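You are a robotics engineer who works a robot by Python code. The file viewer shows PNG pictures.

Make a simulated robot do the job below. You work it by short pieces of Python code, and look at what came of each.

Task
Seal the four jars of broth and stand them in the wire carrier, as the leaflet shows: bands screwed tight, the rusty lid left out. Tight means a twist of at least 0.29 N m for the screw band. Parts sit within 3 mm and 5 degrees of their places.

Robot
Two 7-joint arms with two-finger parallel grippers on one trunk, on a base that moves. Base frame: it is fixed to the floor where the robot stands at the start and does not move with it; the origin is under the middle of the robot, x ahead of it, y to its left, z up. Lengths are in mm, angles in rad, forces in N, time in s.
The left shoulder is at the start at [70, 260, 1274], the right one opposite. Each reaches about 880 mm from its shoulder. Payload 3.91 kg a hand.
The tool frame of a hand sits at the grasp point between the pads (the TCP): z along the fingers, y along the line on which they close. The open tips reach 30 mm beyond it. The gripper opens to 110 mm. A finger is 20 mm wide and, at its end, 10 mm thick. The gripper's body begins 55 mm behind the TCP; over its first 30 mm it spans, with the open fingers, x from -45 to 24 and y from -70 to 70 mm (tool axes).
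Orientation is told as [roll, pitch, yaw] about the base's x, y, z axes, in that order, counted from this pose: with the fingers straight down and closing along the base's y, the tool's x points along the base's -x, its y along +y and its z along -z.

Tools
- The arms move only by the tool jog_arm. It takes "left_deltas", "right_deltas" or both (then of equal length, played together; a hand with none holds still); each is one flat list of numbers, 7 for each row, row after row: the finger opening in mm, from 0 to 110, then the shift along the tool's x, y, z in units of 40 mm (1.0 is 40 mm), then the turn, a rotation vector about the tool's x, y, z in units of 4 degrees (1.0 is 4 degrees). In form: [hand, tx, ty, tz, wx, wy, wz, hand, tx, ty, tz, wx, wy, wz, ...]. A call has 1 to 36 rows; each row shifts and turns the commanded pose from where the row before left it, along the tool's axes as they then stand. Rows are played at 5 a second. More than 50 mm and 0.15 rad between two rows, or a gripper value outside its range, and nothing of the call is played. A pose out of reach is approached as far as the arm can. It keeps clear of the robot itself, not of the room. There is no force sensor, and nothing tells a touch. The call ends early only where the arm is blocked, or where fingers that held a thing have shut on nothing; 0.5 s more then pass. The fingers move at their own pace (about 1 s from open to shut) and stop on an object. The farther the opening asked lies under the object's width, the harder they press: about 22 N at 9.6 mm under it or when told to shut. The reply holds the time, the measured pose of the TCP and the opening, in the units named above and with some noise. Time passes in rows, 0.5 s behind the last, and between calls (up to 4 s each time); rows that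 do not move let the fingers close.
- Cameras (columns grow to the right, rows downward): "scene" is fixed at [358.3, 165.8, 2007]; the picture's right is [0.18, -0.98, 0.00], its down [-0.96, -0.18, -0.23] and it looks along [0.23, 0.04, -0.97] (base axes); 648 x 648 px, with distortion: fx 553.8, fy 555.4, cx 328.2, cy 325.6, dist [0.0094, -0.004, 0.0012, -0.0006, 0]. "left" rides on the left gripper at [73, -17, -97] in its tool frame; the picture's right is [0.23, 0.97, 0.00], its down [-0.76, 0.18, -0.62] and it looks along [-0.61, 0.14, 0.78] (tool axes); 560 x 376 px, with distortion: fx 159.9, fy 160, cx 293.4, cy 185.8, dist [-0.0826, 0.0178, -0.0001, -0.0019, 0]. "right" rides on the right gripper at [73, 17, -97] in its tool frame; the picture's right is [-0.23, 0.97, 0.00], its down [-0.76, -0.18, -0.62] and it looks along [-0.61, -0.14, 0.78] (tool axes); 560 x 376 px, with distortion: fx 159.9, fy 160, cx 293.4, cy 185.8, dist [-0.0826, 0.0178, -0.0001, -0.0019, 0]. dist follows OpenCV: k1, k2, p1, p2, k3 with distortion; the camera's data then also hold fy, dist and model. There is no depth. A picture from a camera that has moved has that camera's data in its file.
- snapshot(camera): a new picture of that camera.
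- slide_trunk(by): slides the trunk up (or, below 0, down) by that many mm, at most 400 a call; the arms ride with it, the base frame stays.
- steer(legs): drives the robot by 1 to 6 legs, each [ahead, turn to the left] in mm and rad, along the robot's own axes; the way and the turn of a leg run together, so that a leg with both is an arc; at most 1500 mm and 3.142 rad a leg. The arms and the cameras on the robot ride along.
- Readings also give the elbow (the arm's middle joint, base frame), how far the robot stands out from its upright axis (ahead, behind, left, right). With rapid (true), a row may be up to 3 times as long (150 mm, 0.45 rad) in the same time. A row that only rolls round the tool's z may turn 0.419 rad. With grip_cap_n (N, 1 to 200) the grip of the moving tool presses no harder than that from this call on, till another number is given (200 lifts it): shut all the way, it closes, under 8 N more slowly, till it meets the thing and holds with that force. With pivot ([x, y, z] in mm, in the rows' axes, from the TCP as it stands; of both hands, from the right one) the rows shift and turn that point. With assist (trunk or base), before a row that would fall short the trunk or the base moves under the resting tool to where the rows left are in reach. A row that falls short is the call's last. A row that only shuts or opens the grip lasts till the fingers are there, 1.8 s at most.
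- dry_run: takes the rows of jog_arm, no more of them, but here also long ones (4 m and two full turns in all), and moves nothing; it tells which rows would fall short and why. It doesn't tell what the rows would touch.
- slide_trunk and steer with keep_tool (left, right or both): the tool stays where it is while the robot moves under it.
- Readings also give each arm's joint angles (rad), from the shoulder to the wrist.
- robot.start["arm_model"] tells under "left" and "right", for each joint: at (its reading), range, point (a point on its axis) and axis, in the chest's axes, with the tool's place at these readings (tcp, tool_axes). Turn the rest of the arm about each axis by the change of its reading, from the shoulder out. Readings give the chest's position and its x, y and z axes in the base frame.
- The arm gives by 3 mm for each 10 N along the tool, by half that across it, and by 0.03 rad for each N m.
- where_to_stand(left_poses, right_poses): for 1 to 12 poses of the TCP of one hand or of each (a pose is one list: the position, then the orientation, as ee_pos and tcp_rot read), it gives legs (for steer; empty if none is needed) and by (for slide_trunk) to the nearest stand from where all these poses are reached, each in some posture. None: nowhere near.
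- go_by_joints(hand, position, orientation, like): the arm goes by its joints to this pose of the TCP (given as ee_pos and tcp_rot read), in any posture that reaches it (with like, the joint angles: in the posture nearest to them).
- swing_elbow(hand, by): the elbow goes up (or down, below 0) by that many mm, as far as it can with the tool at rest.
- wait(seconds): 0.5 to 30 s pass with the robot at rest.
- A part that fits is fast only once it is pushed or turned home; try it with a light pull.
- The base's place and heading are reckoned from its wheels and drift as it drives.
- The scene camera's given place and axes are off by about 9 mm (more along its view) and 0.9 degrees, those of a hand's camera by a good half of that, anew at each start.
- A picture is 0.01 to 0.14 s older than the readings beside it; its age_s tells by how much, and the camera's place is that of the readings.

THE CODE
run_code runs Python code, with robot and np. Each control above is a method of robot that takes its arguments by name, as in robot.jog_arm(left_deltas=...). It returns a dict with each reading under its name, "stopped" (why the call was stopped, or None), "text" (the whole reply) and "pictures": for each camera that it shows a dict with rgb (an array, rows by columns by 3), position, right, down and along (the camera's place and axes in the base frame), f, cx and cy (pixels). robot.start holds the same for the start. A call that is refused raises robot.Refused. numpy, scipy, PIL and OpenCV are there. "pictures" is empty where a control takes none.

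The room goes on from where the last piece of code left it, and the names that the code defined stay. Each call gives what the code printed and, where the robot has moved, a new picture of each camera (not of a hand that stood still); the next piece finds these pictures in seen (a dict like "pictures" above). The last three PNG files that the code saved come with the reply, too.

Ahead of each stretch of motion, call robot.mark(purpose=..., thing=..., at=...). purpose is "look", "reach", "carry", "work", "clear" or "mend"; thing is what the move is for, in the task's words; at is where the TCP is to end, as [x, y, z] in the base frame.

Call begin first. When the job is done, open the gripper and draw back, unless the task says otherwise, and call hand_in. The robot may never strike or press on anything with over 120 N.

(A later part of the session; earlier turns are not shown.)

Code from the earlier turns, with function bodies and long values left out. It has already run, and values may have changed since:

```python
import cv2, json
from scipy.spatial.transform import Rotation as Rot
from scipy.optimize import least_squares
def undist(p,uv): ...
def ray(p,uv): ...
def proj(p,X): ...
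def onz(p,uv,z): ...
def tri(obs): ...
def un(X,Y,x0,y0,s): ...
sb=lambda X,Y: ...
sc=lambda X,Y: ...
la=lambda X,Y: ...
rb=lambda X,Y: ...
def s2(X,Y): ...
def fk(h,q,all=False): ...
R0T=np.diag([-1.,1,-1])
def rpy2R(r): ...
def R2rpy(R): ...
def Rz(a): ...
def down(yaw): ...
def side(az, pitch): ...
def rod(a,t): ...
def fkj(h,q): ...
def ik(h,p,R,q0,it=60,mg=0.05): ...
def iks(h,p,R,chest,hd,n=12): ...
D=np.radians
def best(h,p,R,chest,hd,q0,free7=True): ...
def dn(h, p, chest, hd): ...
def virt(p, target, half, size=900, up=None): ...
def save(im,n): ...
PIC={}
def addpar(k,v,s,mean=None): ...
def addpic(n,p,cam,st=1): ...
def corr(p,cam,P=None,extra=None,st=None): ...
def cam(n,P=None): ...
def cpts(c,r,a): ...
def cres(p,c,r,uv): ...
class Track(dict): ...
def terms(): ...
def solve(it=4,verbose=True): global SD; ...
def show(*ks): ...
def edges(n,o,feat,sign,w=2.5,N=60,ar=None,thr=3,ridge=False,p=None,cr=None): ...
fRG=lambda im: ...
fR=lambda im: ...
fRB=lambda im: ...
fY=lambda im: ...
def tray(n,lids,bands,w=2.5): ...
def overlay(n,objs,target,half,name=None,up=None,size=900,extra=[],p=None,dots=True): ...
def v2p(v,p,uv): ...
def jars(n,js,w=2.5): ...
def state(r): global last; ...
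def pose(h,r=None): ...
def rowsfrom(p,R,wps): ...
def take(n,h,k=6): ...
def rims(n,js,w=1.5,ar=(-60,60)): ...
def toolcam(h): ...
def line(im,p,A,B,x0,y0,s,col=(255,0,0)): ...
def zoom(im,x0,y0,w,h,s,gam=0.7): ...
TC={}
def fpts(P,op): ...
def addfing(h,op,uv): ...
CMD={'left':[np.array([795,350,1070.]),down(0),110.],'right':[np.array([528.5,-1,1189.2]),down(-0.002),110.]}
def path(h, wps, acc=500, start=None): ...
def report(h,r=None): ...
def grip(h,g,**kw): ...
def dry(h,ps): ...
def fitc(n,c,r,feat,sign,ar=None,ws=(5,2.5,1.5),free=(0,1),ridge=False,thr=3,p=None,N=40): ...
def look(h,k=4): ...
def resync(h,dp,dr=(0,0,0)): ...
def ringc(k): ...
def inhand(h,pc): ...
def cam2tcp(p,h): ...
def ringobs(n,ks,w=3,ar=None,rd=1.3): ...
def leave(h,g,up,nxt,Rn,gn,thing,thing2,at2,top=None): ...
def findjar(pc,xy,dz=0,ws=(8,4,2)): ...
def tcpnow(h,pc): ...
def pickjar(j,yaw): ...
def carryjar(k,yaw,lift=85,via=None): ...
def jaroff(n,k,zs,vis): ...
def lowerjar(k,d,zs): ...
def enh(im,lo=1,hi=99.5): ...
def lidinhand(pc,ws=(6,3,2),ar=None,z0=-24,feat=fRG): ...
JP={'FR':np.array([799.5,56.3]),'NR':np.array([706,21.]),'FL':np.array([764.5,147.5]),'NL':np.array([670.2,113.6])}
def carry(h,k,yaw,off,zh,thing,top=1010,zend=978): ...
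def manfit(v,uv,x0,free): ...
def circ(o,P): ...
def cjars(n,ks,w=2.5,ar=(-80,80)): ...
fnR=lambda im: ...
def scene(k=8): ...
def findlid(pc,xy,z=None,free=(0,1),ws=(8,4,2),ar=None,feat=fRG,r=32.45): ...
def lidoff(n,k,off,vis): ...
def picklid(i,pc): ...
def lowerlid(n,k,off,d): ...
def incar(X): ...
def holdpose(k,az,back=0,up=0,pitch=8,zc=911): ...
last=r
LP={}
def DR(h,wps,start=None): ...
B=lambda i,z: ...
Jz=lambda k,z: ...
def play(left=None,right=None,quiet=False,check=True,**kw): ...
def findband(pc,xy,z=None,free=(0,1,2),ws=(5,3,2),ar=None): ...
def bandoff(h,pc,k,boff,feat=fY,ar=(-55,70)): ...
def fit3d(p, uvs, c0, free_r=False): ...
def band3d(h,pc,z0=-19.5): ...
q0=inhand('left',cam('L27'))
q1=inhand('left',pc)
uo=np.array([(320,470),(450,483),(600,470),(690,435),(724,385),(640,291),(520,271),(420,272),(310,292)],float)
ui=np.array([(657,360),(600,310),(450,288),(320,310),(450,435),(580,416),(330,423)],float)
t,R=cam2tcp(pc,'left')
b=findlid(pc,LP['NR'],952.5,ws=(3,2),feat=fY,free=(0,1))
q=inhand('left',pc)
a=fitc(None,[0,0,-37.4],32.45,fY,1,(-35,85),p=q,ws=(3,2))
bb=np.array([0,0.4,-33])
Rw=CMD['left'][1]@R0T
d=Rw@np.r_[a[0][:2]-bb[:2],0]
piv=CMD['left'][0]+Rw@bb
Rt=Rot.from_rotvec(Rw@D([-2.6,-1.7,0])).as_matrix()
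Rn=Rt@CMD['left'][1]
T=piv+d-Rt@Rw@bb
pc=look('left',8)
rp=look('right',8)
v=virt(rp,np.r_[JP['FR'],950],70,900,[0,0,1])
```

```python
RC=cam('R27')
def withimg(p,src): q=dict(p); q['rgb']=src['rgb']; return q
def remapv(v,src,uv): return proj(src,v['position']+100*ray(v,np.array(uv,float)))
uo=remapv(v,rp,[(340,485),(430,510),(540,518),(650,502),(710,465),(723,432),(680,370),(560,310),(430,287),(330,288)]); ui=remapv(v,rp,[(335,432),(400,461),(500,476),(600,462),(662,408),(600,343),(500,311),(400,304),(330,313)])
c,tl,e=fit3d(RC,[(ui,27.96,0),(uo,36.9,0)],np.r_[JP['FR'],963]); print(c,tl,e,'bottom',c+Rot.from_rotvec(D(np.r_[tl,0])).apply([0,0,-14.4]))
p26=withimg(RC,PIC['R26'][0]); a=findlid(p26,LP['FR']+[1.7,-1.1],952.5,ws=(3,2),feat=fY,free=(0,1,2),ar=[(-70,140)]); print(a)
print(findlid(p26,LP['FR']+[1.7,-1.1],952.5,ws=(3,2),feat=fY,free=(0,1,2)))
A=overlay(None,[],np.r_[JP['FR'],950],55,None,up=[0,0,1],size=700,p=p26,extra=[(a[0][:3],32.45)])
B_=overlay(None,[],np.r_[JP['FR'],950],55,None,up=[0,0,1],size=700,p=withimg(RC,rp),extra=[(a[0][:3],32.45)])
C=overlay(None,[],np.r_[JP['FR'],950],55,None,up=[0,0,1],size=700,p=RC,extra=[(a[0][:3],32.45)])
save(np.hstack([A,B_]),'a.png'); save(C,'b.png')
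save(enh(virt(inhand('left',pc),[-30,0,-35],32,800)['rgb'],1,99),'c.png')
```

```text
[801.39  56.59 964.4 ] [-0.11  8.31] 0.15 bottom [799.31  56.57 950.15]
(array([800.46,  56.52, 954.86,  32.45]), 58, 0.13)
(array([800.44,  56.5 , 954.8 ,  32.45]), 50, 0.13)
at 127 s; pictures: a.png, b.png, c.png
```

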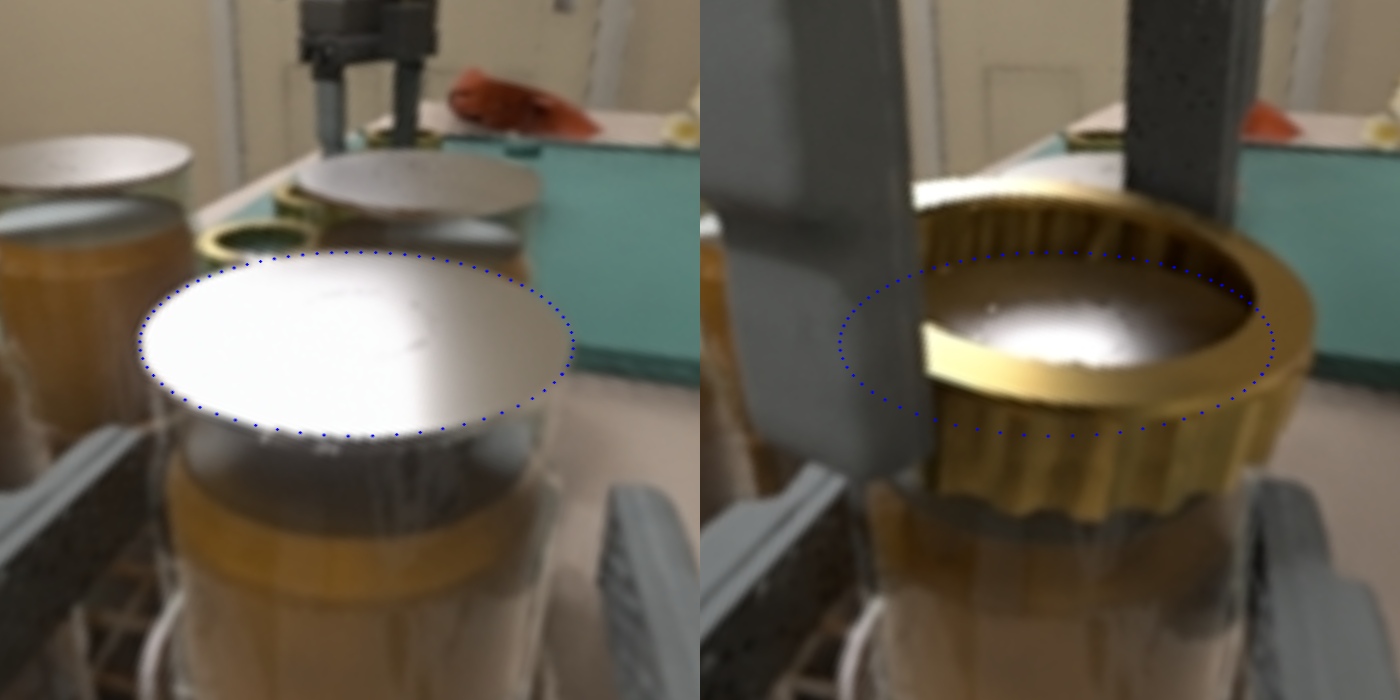

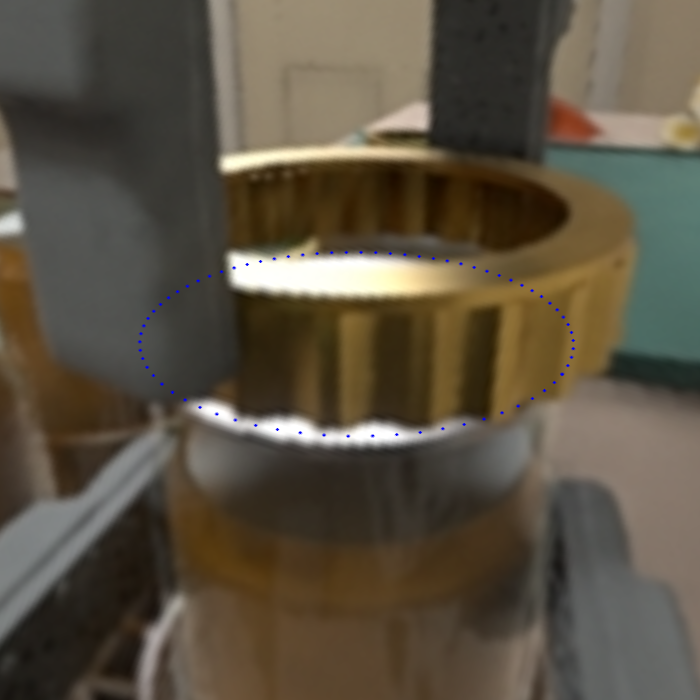

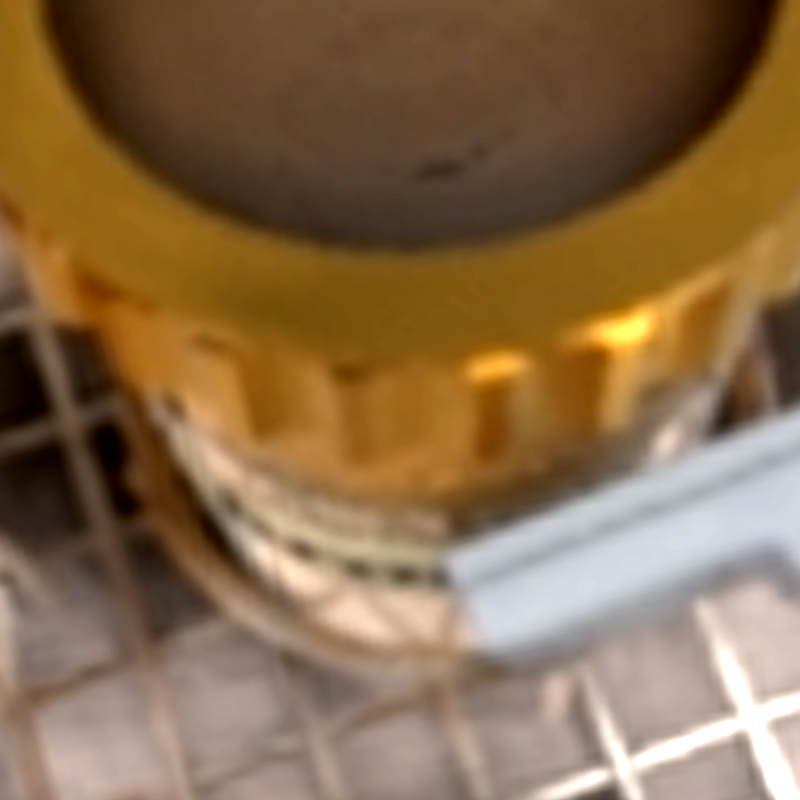

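```python
def mkcam(t,rpy,h='left'):
    tc=corr(TC[h],h); R=rpy2R(rpy); q=dict(tc); q['position']=np.array(t)+R@tc['position']
    for k in ['right','down','along']: q[k]=R@tc[k]
    return q
def FLfit(p): return findlid(p,LP['FL'],952.5,ar=(-110,110),ws=(3,2),feat=lambda im:-im[...,2],free=(0,1,2))[0][:3]
pc=look('left',16); qh=inhand('left',pc)
t3,R3_=cam2tcp(pc,'left'); f3=FLfit(pc); print(t3,R2rpy(R3_)*1e3,f3,findlid(pc,LP['NR'],952.5,ws=(3,2),feat=fY))
ref=np.r_[LP['FL'],952.5]
for nme,t,rp_,fl,uv,sz in [('contact1',[799.09,54.59,985.4],np.array([6.11,-9.4,-49.76])*1e-3,[763.62,148.23,951.83],(380,444),700),('hover2',[799.3,56.93,990],np.array([1,-3,-50])*1e-3,[765.12,148.01,953.02],(411,511),800),('now',t3,R2rpy(R3_),f3,(366,433),700)]:
    vv=virt(qh,[0,0,-25],55,sz); px=remapv(vv,qh,[uv]); tt=np.array(t)-(np.array(fl)-ref); print(nme,'tcp',tt,'mark',onz(mkcam(tt,rp_),px,952.5))
def ortho(p,c,half,size=600):
    g=np.linspace(half,-half,size); X,Y=np.meshgrid(g,g,indexing='ij'); P=np.c_[X.ravel()+c[0],Y.ravel()+c[1],np.full(X.size,c[2])]
    uv=proj(p,P).reshape(size,size,2).astype(np.float32); return cv2.remap(p['rgb'],uv[...,0],uv[...,1],cv2.INTER_CUBIC)
def shifted(p,d): q=dict(p); q['position']=p['position']+d; return q
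ims=[]
for p_ in [cam('L17'),shifted(cam('L27'),ref-FLfit(cam('L27'))),shifted(pc,ref-f3)]:
    im=ortho(p_,np.r_[JP['FR'],952.5],40,480); cc=im[160:320,160:320]; im=np.clip((im-cc.mean())*4+128,0,255).astype(np.uint8); cv2.circle(im,(240,240),int(32.45*6),(0,0,255),1); cv2.drawMarker(im,(240,240),(0,0,255)); ims.append(im)
save(np.hstack(ims),'a.png')
```

```text
[800.89  56.44 982.94] [-41.41 -35.65 -49.94] [765.82 147.05 952.29] (array([707.69,  19.34, 952.5 ,  32.45]), 29, 0.27)
contact1 tcp [799.21  53.49 986.07] mark [[787.03  49.45 952.5 ]]
hover2 tcp [797.92  56.05 989.48] mark [[786.7   55.34 952.5 ]]
now tcp [798.81  56.52 983.15] mark [[787.86  53.   952.5 ]]
at 127 s; pictures: a.png
```

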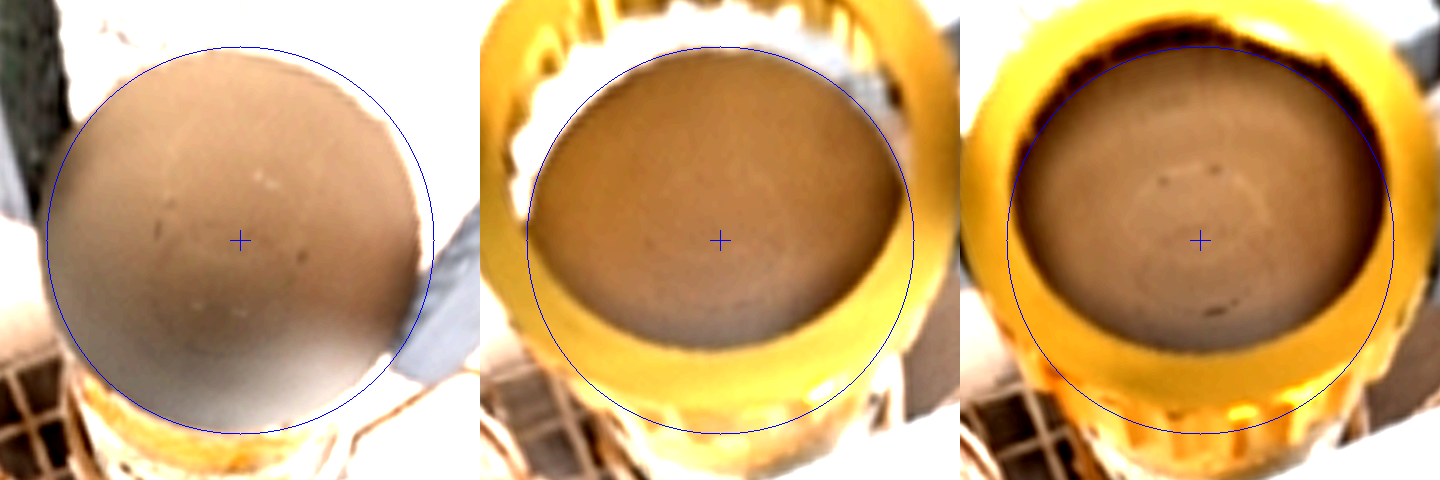

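```python
p=CMD['left'][0]
play(left=path('left',[dict(p=p+[-1,0.3,0.3],v=6,b=.3),dict(p=p+[-1.5,0.3,-4.5],v=8)]))
def views(h='left',o='right',k='FR'):
    global pc,rp,v
    pc=look(h,8); rp=look(o,8); b=band3d(h,pc); t,R=cam2tcp(pc,h); print('in hand',b,'tcp',t,'band top',t+R@R0T@b[0])
    v=virt(rp,np.r_[JP[k],950],60,700,[0,0,1])
    save(np.hstack([v['rgb'],enh(virt(inhand(h,pc),[0,0,-25],60,700)['rgb'],1,95)]),'a.png')
views()
```

```text
left t 128.3 pos [798.9  58.2 977.5] err [1.88 0.26 0.03] roterr(mrad) [ 0. -4.  1.] open 72.5 q [ 1.93  0.06 -2.02  1.36 -1.16  0.42  2.84] stopped None
in hand (array([  0.69,  -0.31, -18.81]), array([2.22, 2.14]), 0.11) tcp [799.08  57.64 979.3 ] band top [800.36  56.38 960.56]
at 128 s; pictures: scene, left, a.png
```

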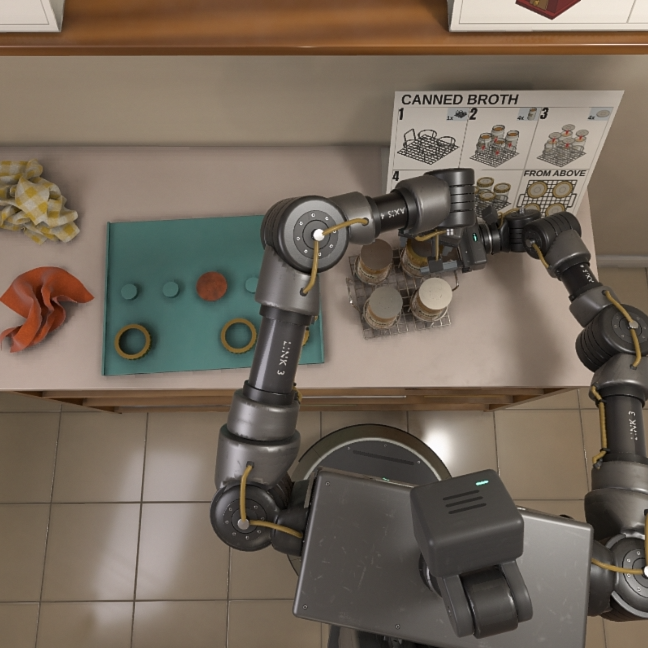

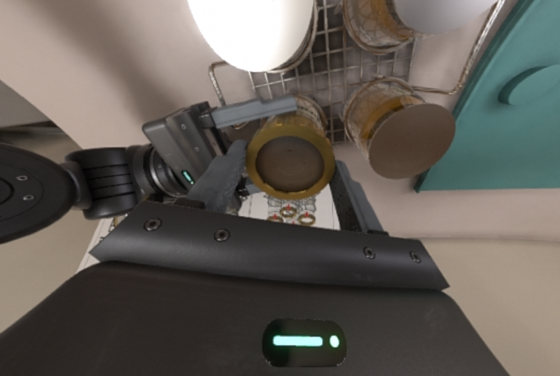

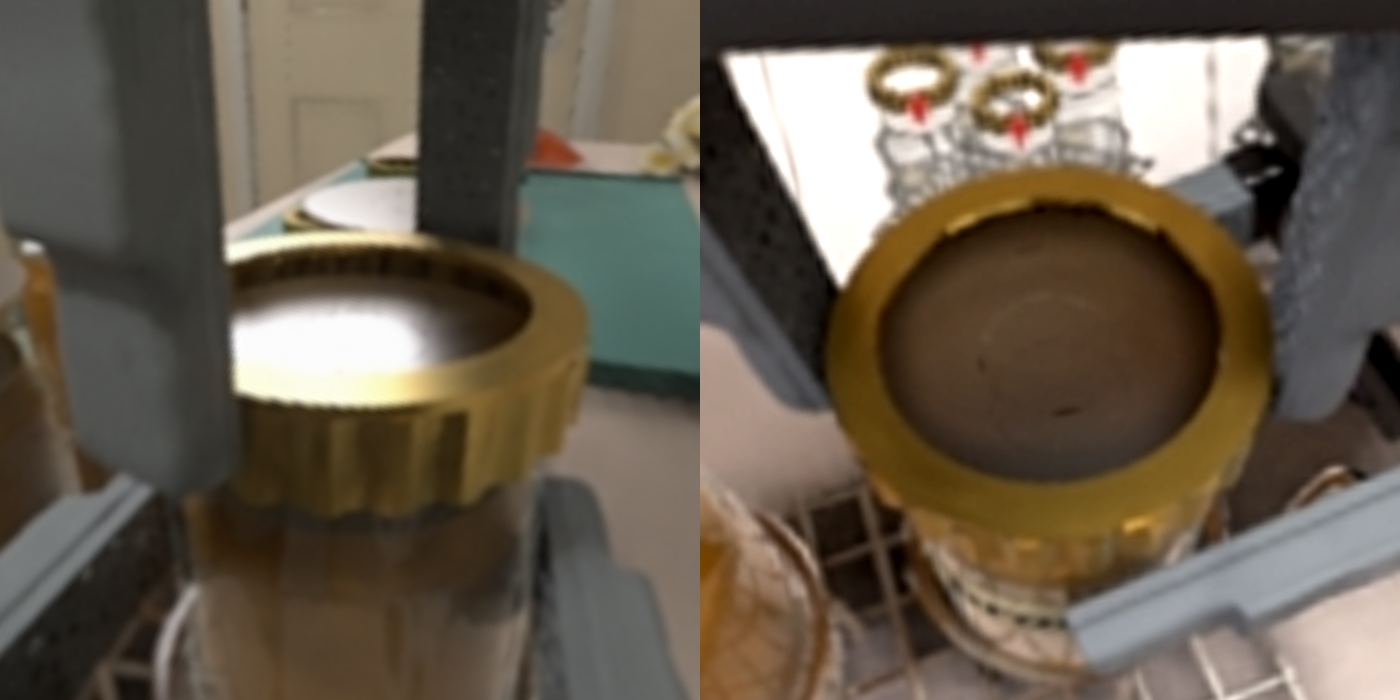

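```python
p,R,g=CMD['left']; T=np.array([798.7,55.9,977.])
play(left=[(p,R,84)]*2+path('left',[dict(p=T,R=down(D(-3)),g=84,v=50)]))
views()
```

```text
left t 130.3 pos [800.6  54.2 976.1] err [ 1.9 -1.7 -0.9] roterr(mrad) [ 3. -3.  2.] open 84.6 q [ 1.94 -0.   -2.06  1.28 -1.2   0.48  2.81] stopped None
in hand (array([  0.57,   0.99, -17.19]), array([-0.04,  0.07]), 0.15) tcp [798.99  55.04 977.96] band top [799.68  56.08 960.77]
at 130 s; pictures: scene, left, a.png
```

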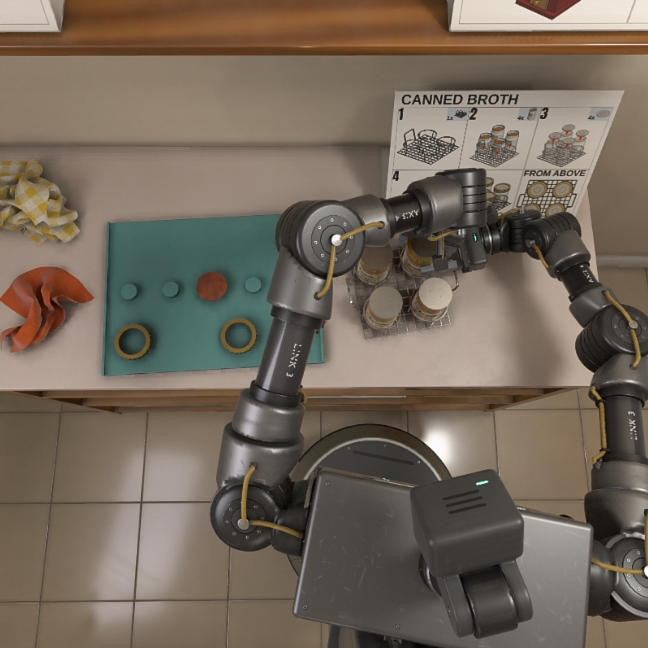

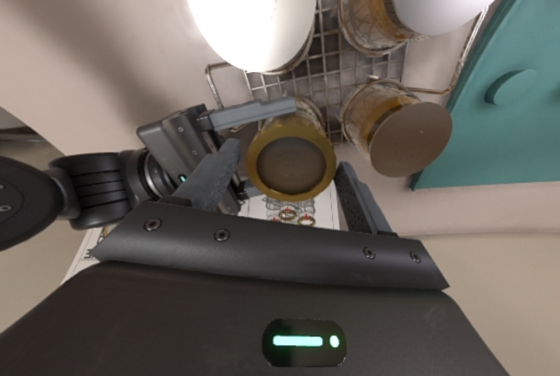

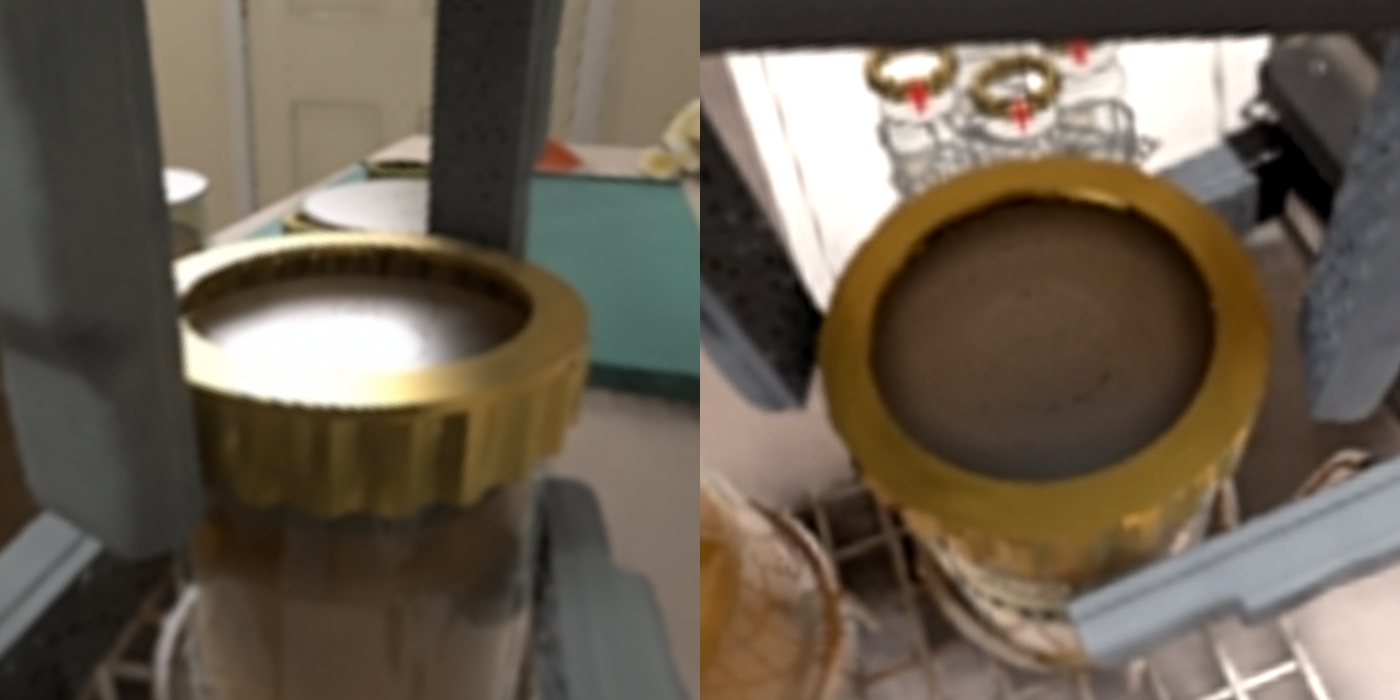

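```python
def twist(h,deg,dz,rate=14,g=45,**kw):
    p,R,_=CMD[h]; n=max(2,int(np.ceil(abs(deg)/rate))+1)
    w=np.ones(n); w[0]=w[-1]=.5; u=np.cumsum(w)/w.sum()
    play(**{h:[(p+[0,0,dz*x],Rz(-D(deg)*x)@R,g) for x in u]},**kw)
T=CMD['left'][0]+[.3,.9,0]
robot.mark(purpose='work',thing='screw band',at=[T[0],T[1],972])
play(left=[(T,CMD['left'][1],45)]*3)
TW=0
try: twist('left',180,-3)
except robot.Refused as e:
    print(e); twist('left',180,-3,rate=8.5)
TW+=180; report('right'); views()
```

```text
left t 131.2 pos [798.4  55.5 976.1] err [-0.6 -1.3 -0.9] roterr(mrad) [ 5. -3. -1.] open 72.3 q [ 1.93 -0.   -2.06  1.28 -1.2   0.48  2.8 ] stopped None
left t 134.5 pos [800.4  56.2 973.5] err [ 1.4 -0.6 -0.5] roterr(mrad) [ -5. -10.  -3.] open 72.3 q [ 2.   -0.03 -2.22  1.34 -1.01  0.56 -0.24] stopped None
right t 134.5 pos [806.4  38.6 915.5] err [-1.05  1.76  1.99] roterr(mrad) [ 4. -2.  2.] open 67.1 q [ 1.27  0.13 -1.55  0.73 -0.74  1.19 -2.55] stopped None
in hand (array([  0.68,  -0.16, -16.89]), array([ 0.  , -1.01]), 0.19) tcp [800.71  57.   976.39] band top [800.2   57.15 959.5 ]
at 134 s; pictures: scene, left, a.png
```

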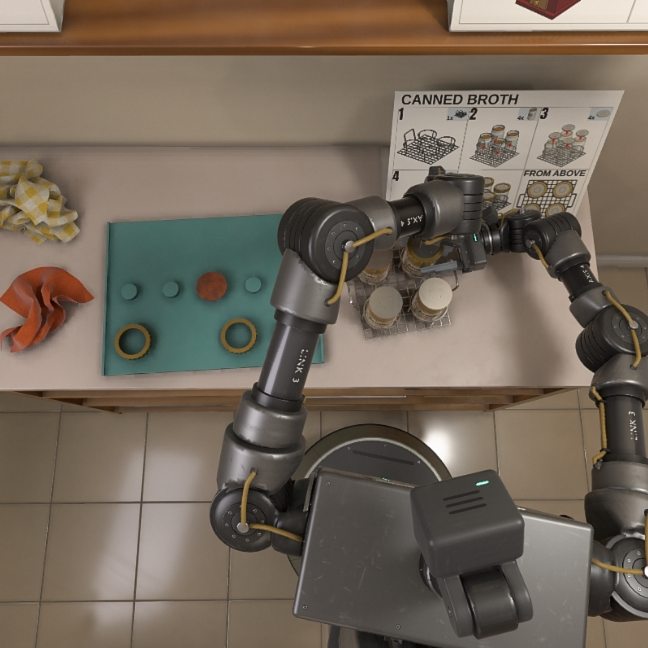

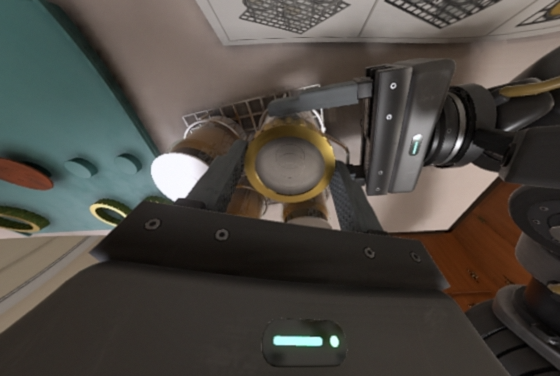

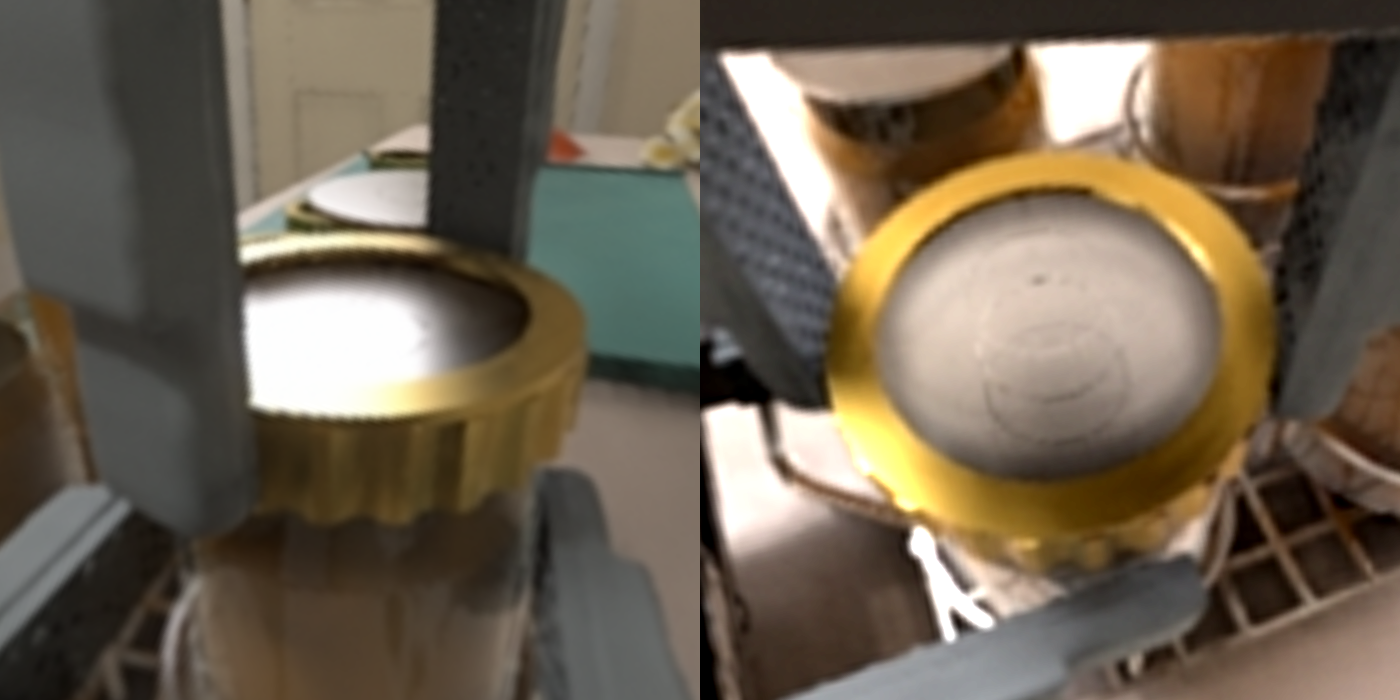

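```python
def yawerr(h):
    e1=Rot.from_matrix(pose(h)[1]@CMD[h][1].T).as_rotvec()[2]*1e3
    p_=look(h,1); e2=Rot.from_matrix(cam2tcp(p_,h)[1]@CMD[h][1].T).as_rotvec()[2]*1e3
    return round(e1,1),round(e2,1)
LOG=[]
def logstep(h='left',o='right'):
    LOG.append((TW,look(h,4),look(o,4),scene(3))); print('turned',TW,'lag',yawerr(h),'holder',yawerr(o),'open',last[h+'_opening'],'zerr',round(pose(h)[0][2]-CMD[h][0][2],1),'q7',last[h+'_joint angles'][6])
    return np.mean(yawerr(h))
logstep()
for step in [70,22,22,22]:
    twist('left',step,-step/360*5.5,quiet=True); TW+=step
    if logstep()>10: break
def strip(entries,RC,k,name='a.png'):
    A=[virt(withimg(RC,e[2]),np.r_[JP[k],935],60,400,[0,0,1])['rgb'] for e in entries]
    B_=[enh(virt(e[3],np.r_[JP[k],915],60,400)['rgb']) for e in entries]
    save(np.vstack([np.hstack(A),np.hstack(B_)]),name)
strip(LOG[-4:],RC,'FR')
```

```text
turned 180 lag (np.float64(-3.3), np.float64(-4.6)) holder (np.float64(1.7), np.float64(4.6)) open 72.3 zerr -0.5 q7 -0.241
turned 250 lag (np.float64(4.5), np.float64(1.8)) holder (np.float64(4.7), np.float64(2.6)) open 72.3 zerr 0.4 q7 -1.449
turned 272 lag (np.float64(-1.5), np.float64(-3.2)) holder (np.float64(1.8), np.float64(1.3)) open 72.3 zerr 0.4 q7 -1.803
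turned 294 lag (np.float64(-1.6), np.float64(-3.9)) holder (np.float64(-0.3), np.float64(-0.3)) open 72.3 zerr 0.5 q7 -2.222
turned 316 lag (np.float64(-0.6), np.float64(0.6)) holder (np.float64(-2.3), np.float64(-1.2)) open 72.3 zerr 0.6 q7 -2.55
at 139 s; pictures: scene, left, a.png
```

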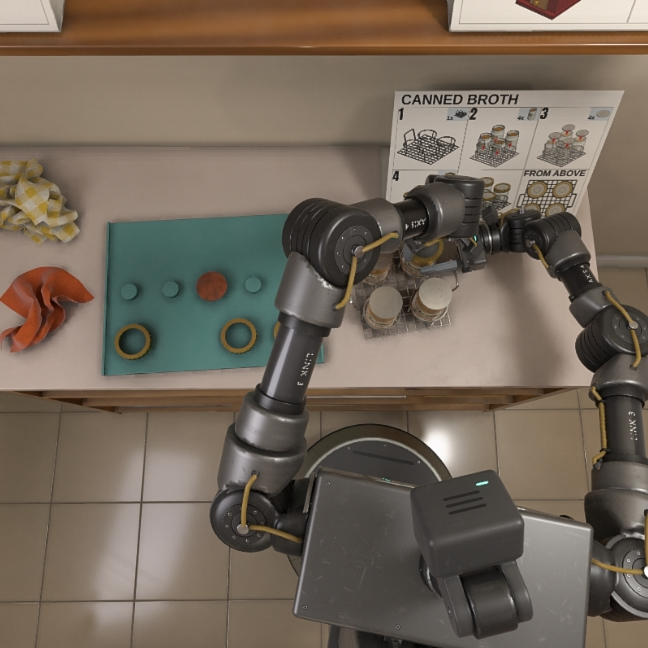

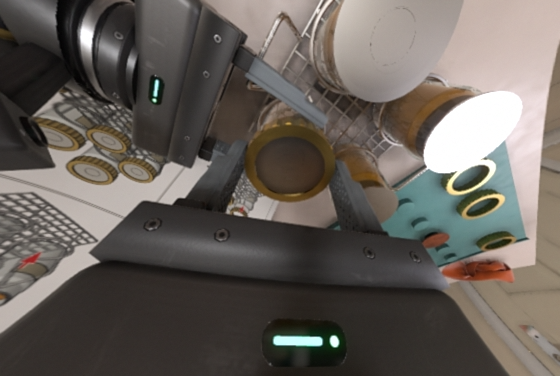

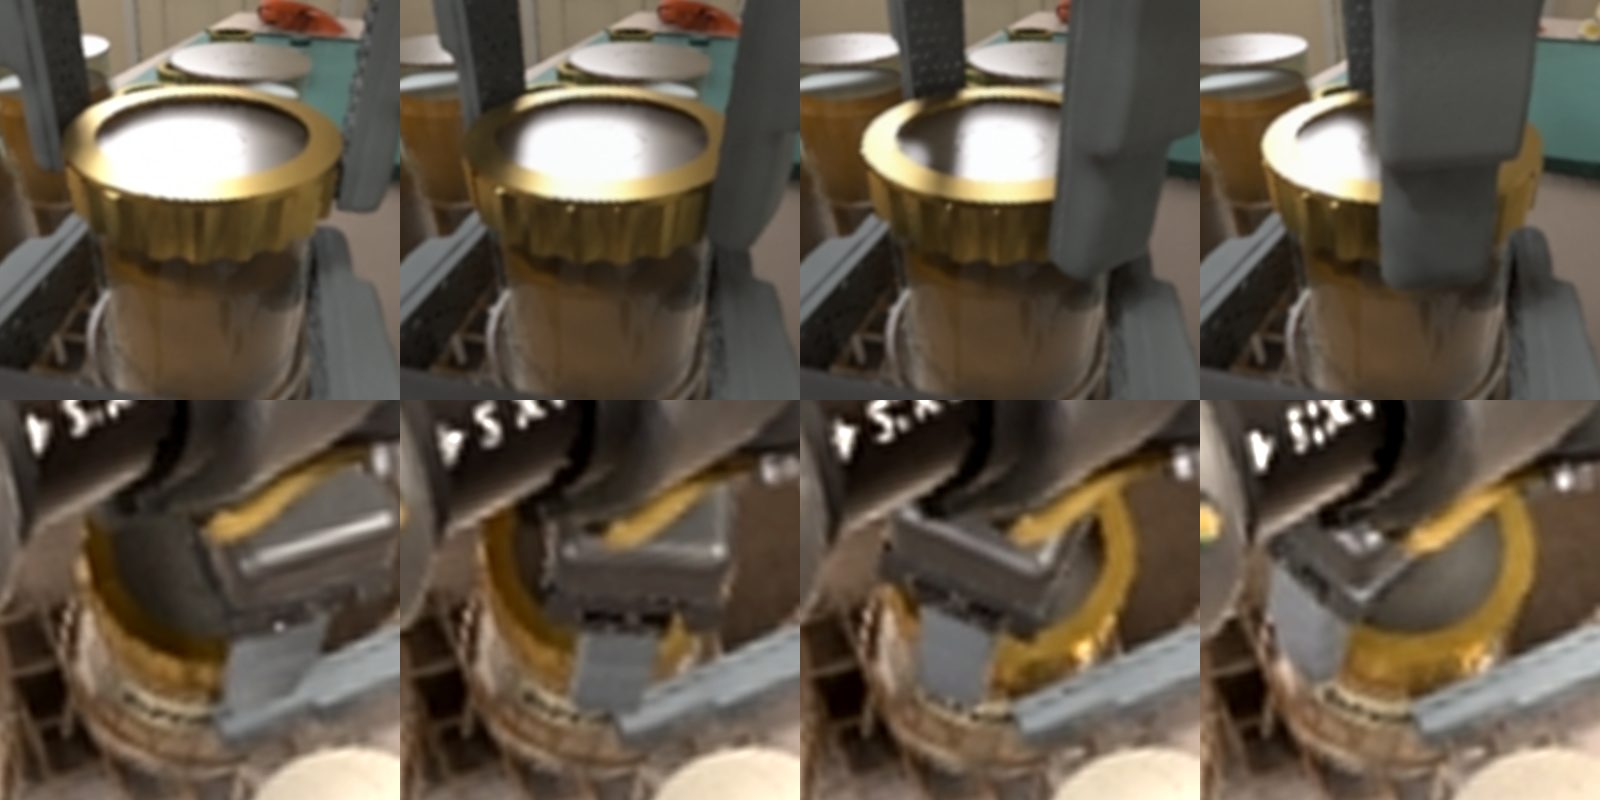

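```python
print([l for l in last['text'].split('\n') if 'allow' in l])
twist('left',22,-.3,quiet=True); TW+=22; logstep(); report('left'); report('right')
print([l for l in last['text'].split('\n') if 'allow' in l])
strip(LOG[-4:],RC,'FR')
def unwrap(p,c,r,z0,z1,a0,a1,W=720,H=60):
    a=np.linspace(D(a0),D(a1),W); zz=np.linspace(z0,z1,H); A,Z=np.meshgrid(a,zz)
    uv=proj(p,np.c_[c[0]+r*np.cos(A.ravel()),c[1]+r*np.sin(A.ravel()),Z.ravel()]).reshape(H,W,2).astype(np.float32)
    return cv2.remap(p['rgb'],uv[...,0],uv[...,1],cv2.INTER_CUBIC)
def polar(p,c,r0,r1,a0,a1,W=1080,H=80):
    a=np.linspace(D(a0),D(a1),W); rr=np.linspace(r0,r1,H); A,Z=np.meshgrid(a,rr)
    uv=proj(p,np.c_[c[0]+Z.ravel()*np.cos(A.ravel()),c[1]+Z.ravel()*np.sin(A.ravel()),np.full(A.size,c[2])]).reshape(H,W,2).astype(np.float32)
    return cv2.remap(p['rgb'],uv[...,0],uv[...,1],cv2.INTER_CUBIC)
save(np.vstack([unwrap(withimg(RC,e[2]),[800.5,56.5],37.3,958,936,-150,10,960,110) for e in LOG]),'b.png')
```

```text
["left joints allow a turn about the tool's z of: [0.524, -5.76]"]
turned 338 lag (np.float64(4.4), np.float64(3.0)) holder (np.float64(-1.5), np.float64(-1.5)) open 72.3 zerr 1.2 q7 -2.876
left t 140.0 pos [800.6  56.1 972.8] err [ 1.6  -0.7   1.18] roterr(mrad) [3. 2. 4.] open 72.3 q [ 2.08 -0.08 -2.39  1.38 -0.8   0.65 -2.88] stopped None
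right t 140.0 pos [807.1  39.9 916.2] err [-0.35  3.06  2.69] roterr(mrad) [ 1. -0. -1.] open 67.1 q [ 1.27  0.13 -1.54  0.73 -0.74  1.18 -2.55] stopped None
["left joints allow a turn about the tool's z of: [0.175, -6.109]"]
at 140 s; pictures: scene, left, a.png, b.png
```

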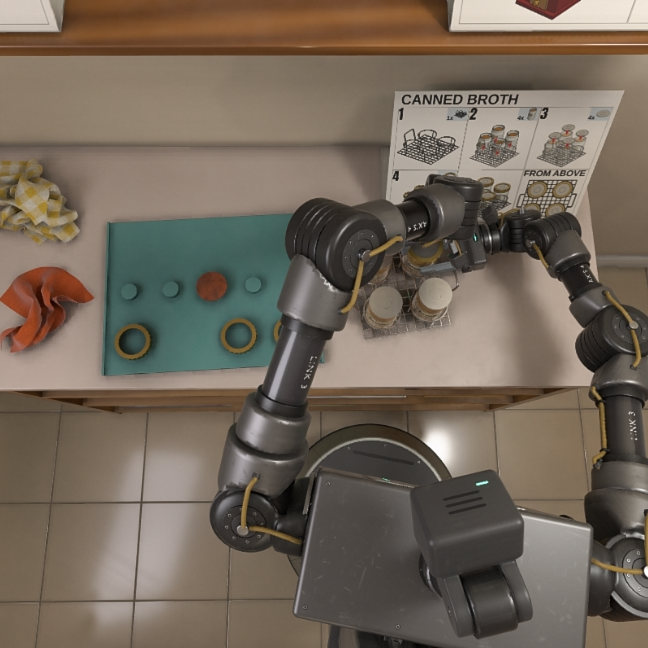

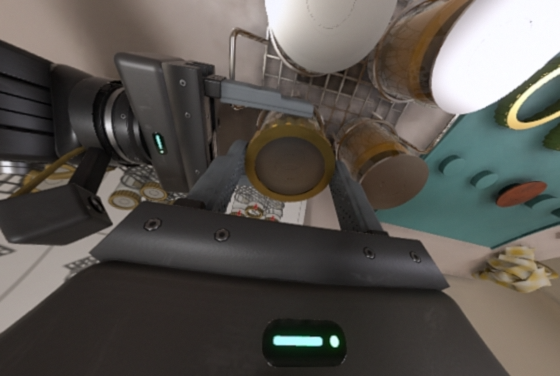

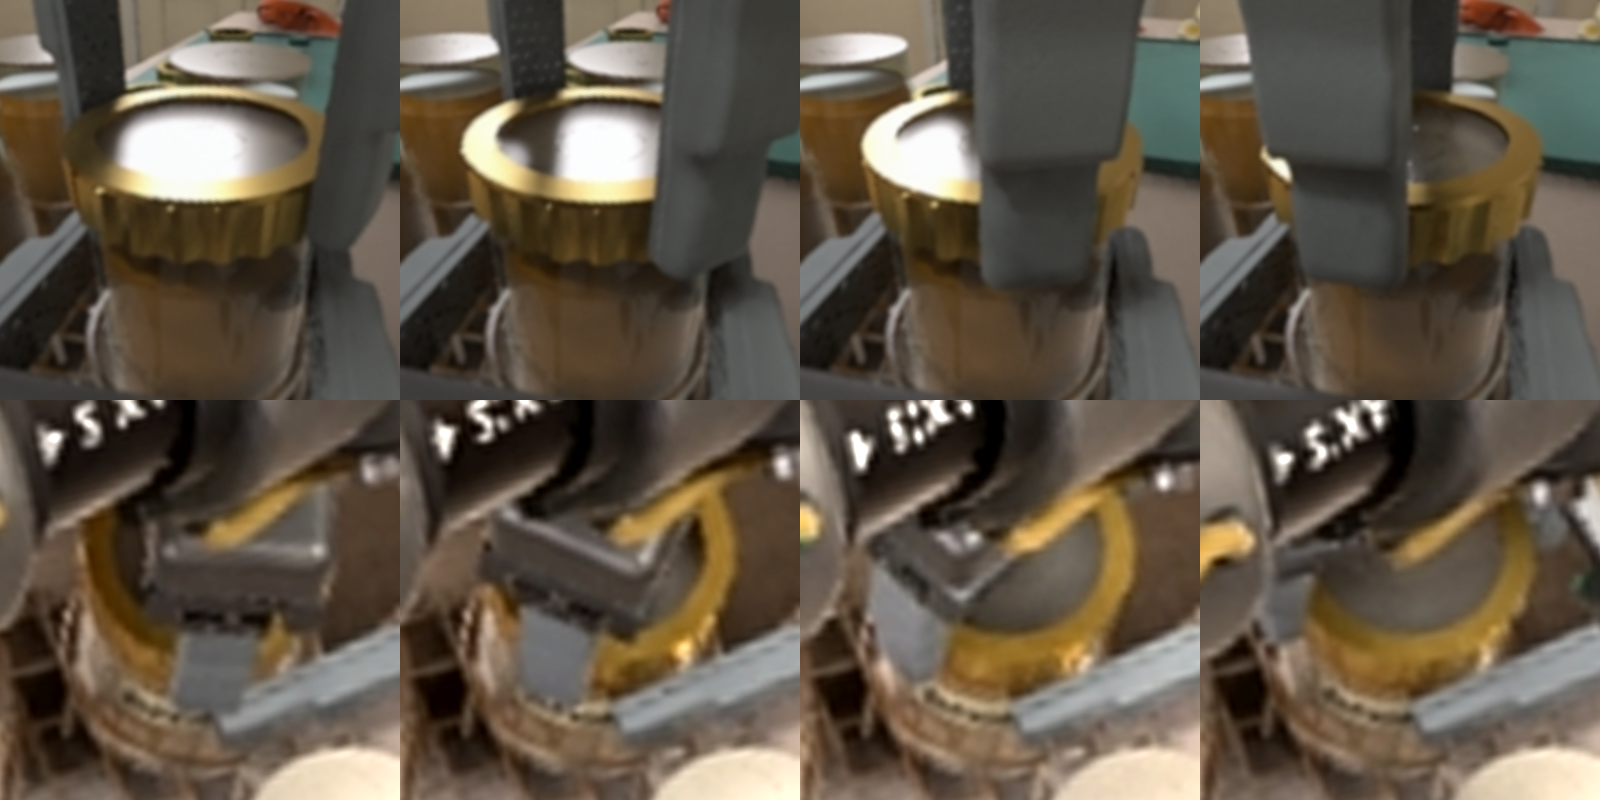

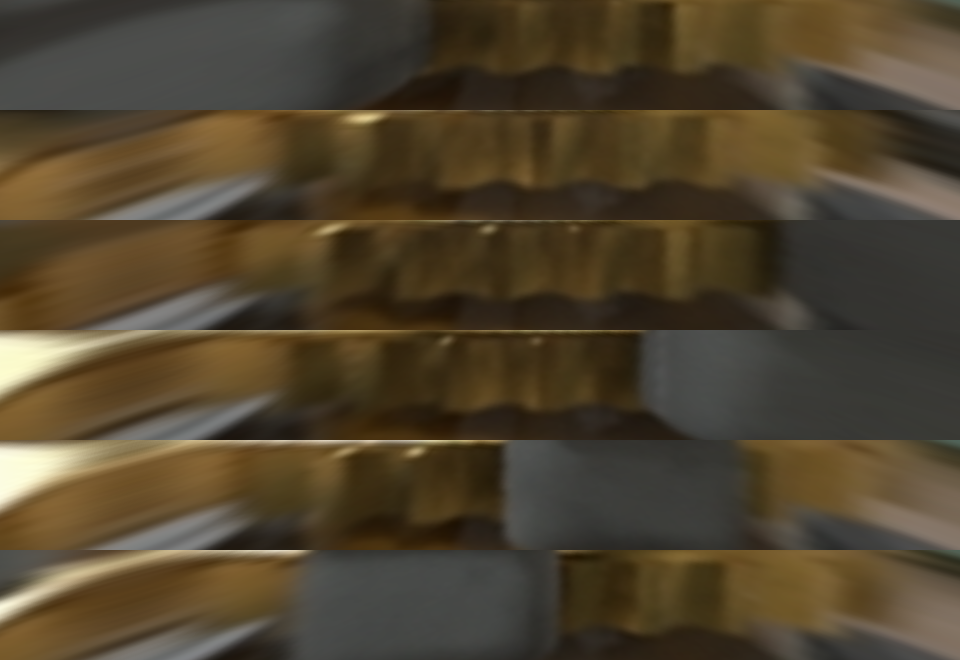

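```python
def regrip(h,deg,dz=1.5):
    p,R,_=CMD[h]; n=int(np.ceil(deg/22))+1; w=np.ones(n); w[0]=w[-1]=.5; u=np.cumsum(w)/w.sum()
    rows=[(p,R,86)]*2+[(p+[0,0,dz*x],Rz(D(deg)*x)@R,86) for x in u]
    rows+=[rows[-1]]+[(rows[-1][0],rows[-1][1],45)]*3
    play(**{h:rows})
regrip('left',120); logstep()
for step in [20,20,20,20]:
    twist('left',step,-step/360*4,quiet=True); TW+=step
    if logstep()>12: break
strip(LOG[-4:],RC,'FR')
save(np.vstack([unwrap(withimg(RC,e[2]),[800.5,56.5],37.3,958,936,-150,10,960,110) for e in LOG[5:]]),'b.png')
```

```text
left t 143.8 pos [799.5  57.  971.8] err [ 0.5   0.2  -1.32] roterr(mrad) [ 1. -2.  5.] open 72.7 q [ 1.92  0.01 -2.04  1.29 -1.22  0.46 -1.  ] stopped None
turned 338 lag (np.float64(5.0), np.float64(4.8)) holder (np.float64(-0.4), np.float64(1.3)) open 72.7 zerr -1.3 q7 -1.005
turned 358 lag (np.float64(0.1), np.float64(-0.4)) holder (np.float64(-2.5), np.float64(-1.8)) open 72.7 zerr -2.4 q7 -1.33
turned 378 lag (np.float64(3.1), np.float64(1.9)) holder (np.float64(1.8), np.float64(0.9)) open 72.7 zerr -2.5 q7 -1.635
turned 398 lag (np.float64(1.2), np.float64(0.6)) holder (np.float64(1.8), np.float64(1.3)) open 72.7 zerr -1.4 q7 -1.944
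turned 418 lag (np.float64(-0.8), np.float64(-3.0)) holder (np.float64(1.8), np.float64(2.5)) open 72.7 zerr -1.4 q7 -2.274
at 148 s; pictures: scene, left, a.png, b.png
```

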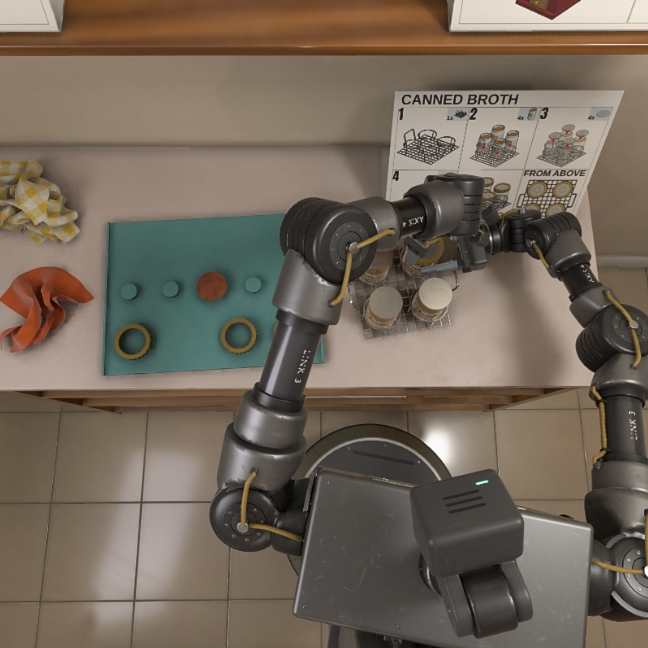

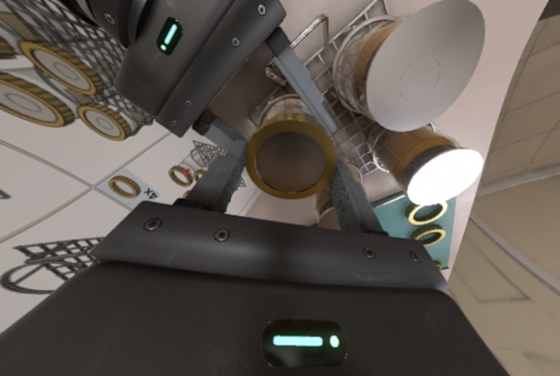

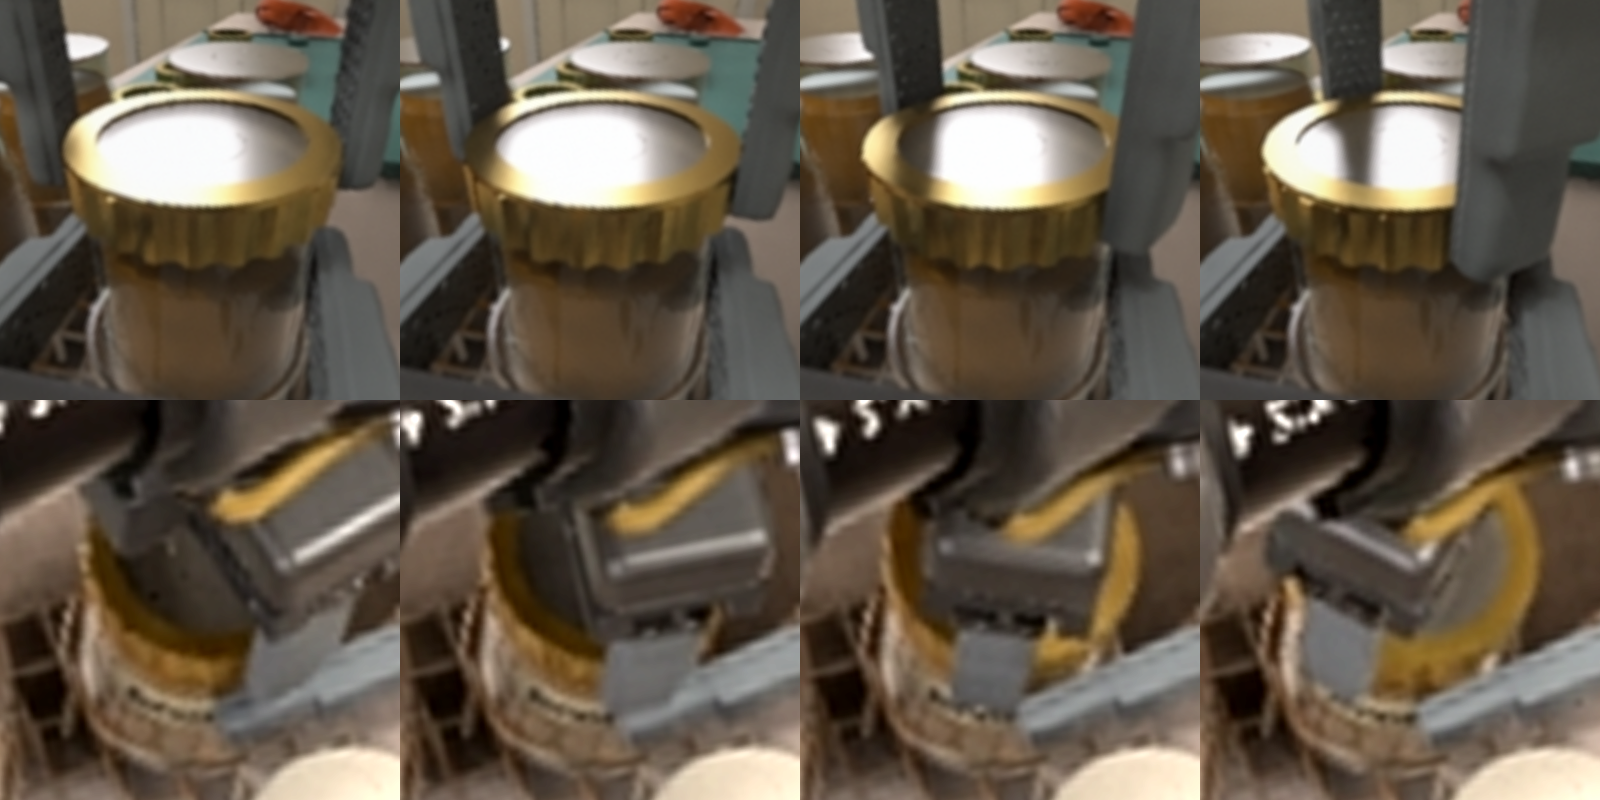

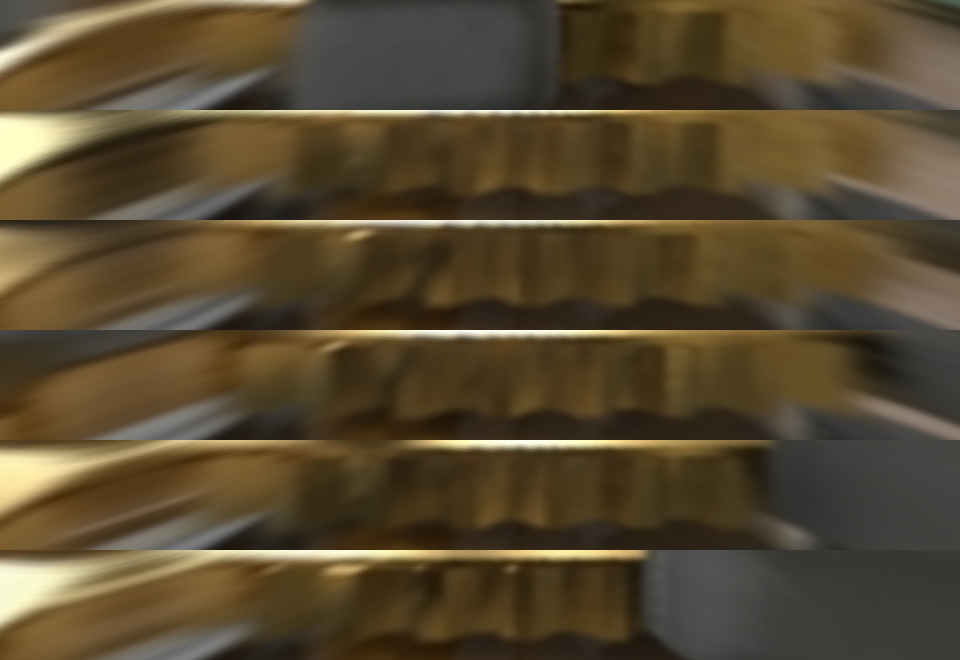

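```python
for step in [22,22]:
    twist('left',step,-step/360*4,quiet=True); TW+=step
    if logstep()>12: break
report('left'); report('right')
strip(LOG[-4:],RC,'FR')
save(np.vstack([unwrap(withimg(RC,e[2]),[800.5,56.5],37.3,958,936,-150,10,960,110) for e in LOG[-4:]]),'b.png')
```

```text
turned 440 lag (np.float64(1.2), np.float64(1.9)) holder (np.float64(2.7), np.float64(3.0)) open 72.7 zerr -1.5 q7 -2.604
turned 462 lag (np.float64(16.2), np.float64(13.9)) holder (np.float64(-13.4), np.float64(-14.3)) open 72.9 zerr -1.0 q7 -2.918
left t 149.6 pos [800.6  56.1 970.7] err [ 1.6  -0.7  -1.04] roterr(mrad) [ 1. -6. 16.] open 72.9 q [ 2.08 -0.09 -2.4   1.38 -0.77  0.64 -2.92] stopped None
right t 149.6 pos [808.1  38.3 915.1] err [0.65 1.46 1.59] roterr(mrad) [  3.  -0. -13.] open 67.1 q [ 1.26  0.14 -1.53  0.75 -0.75  1.16 -2.55] stopped None
at 150 s; pictures: scene, left, a.png, b.png
```

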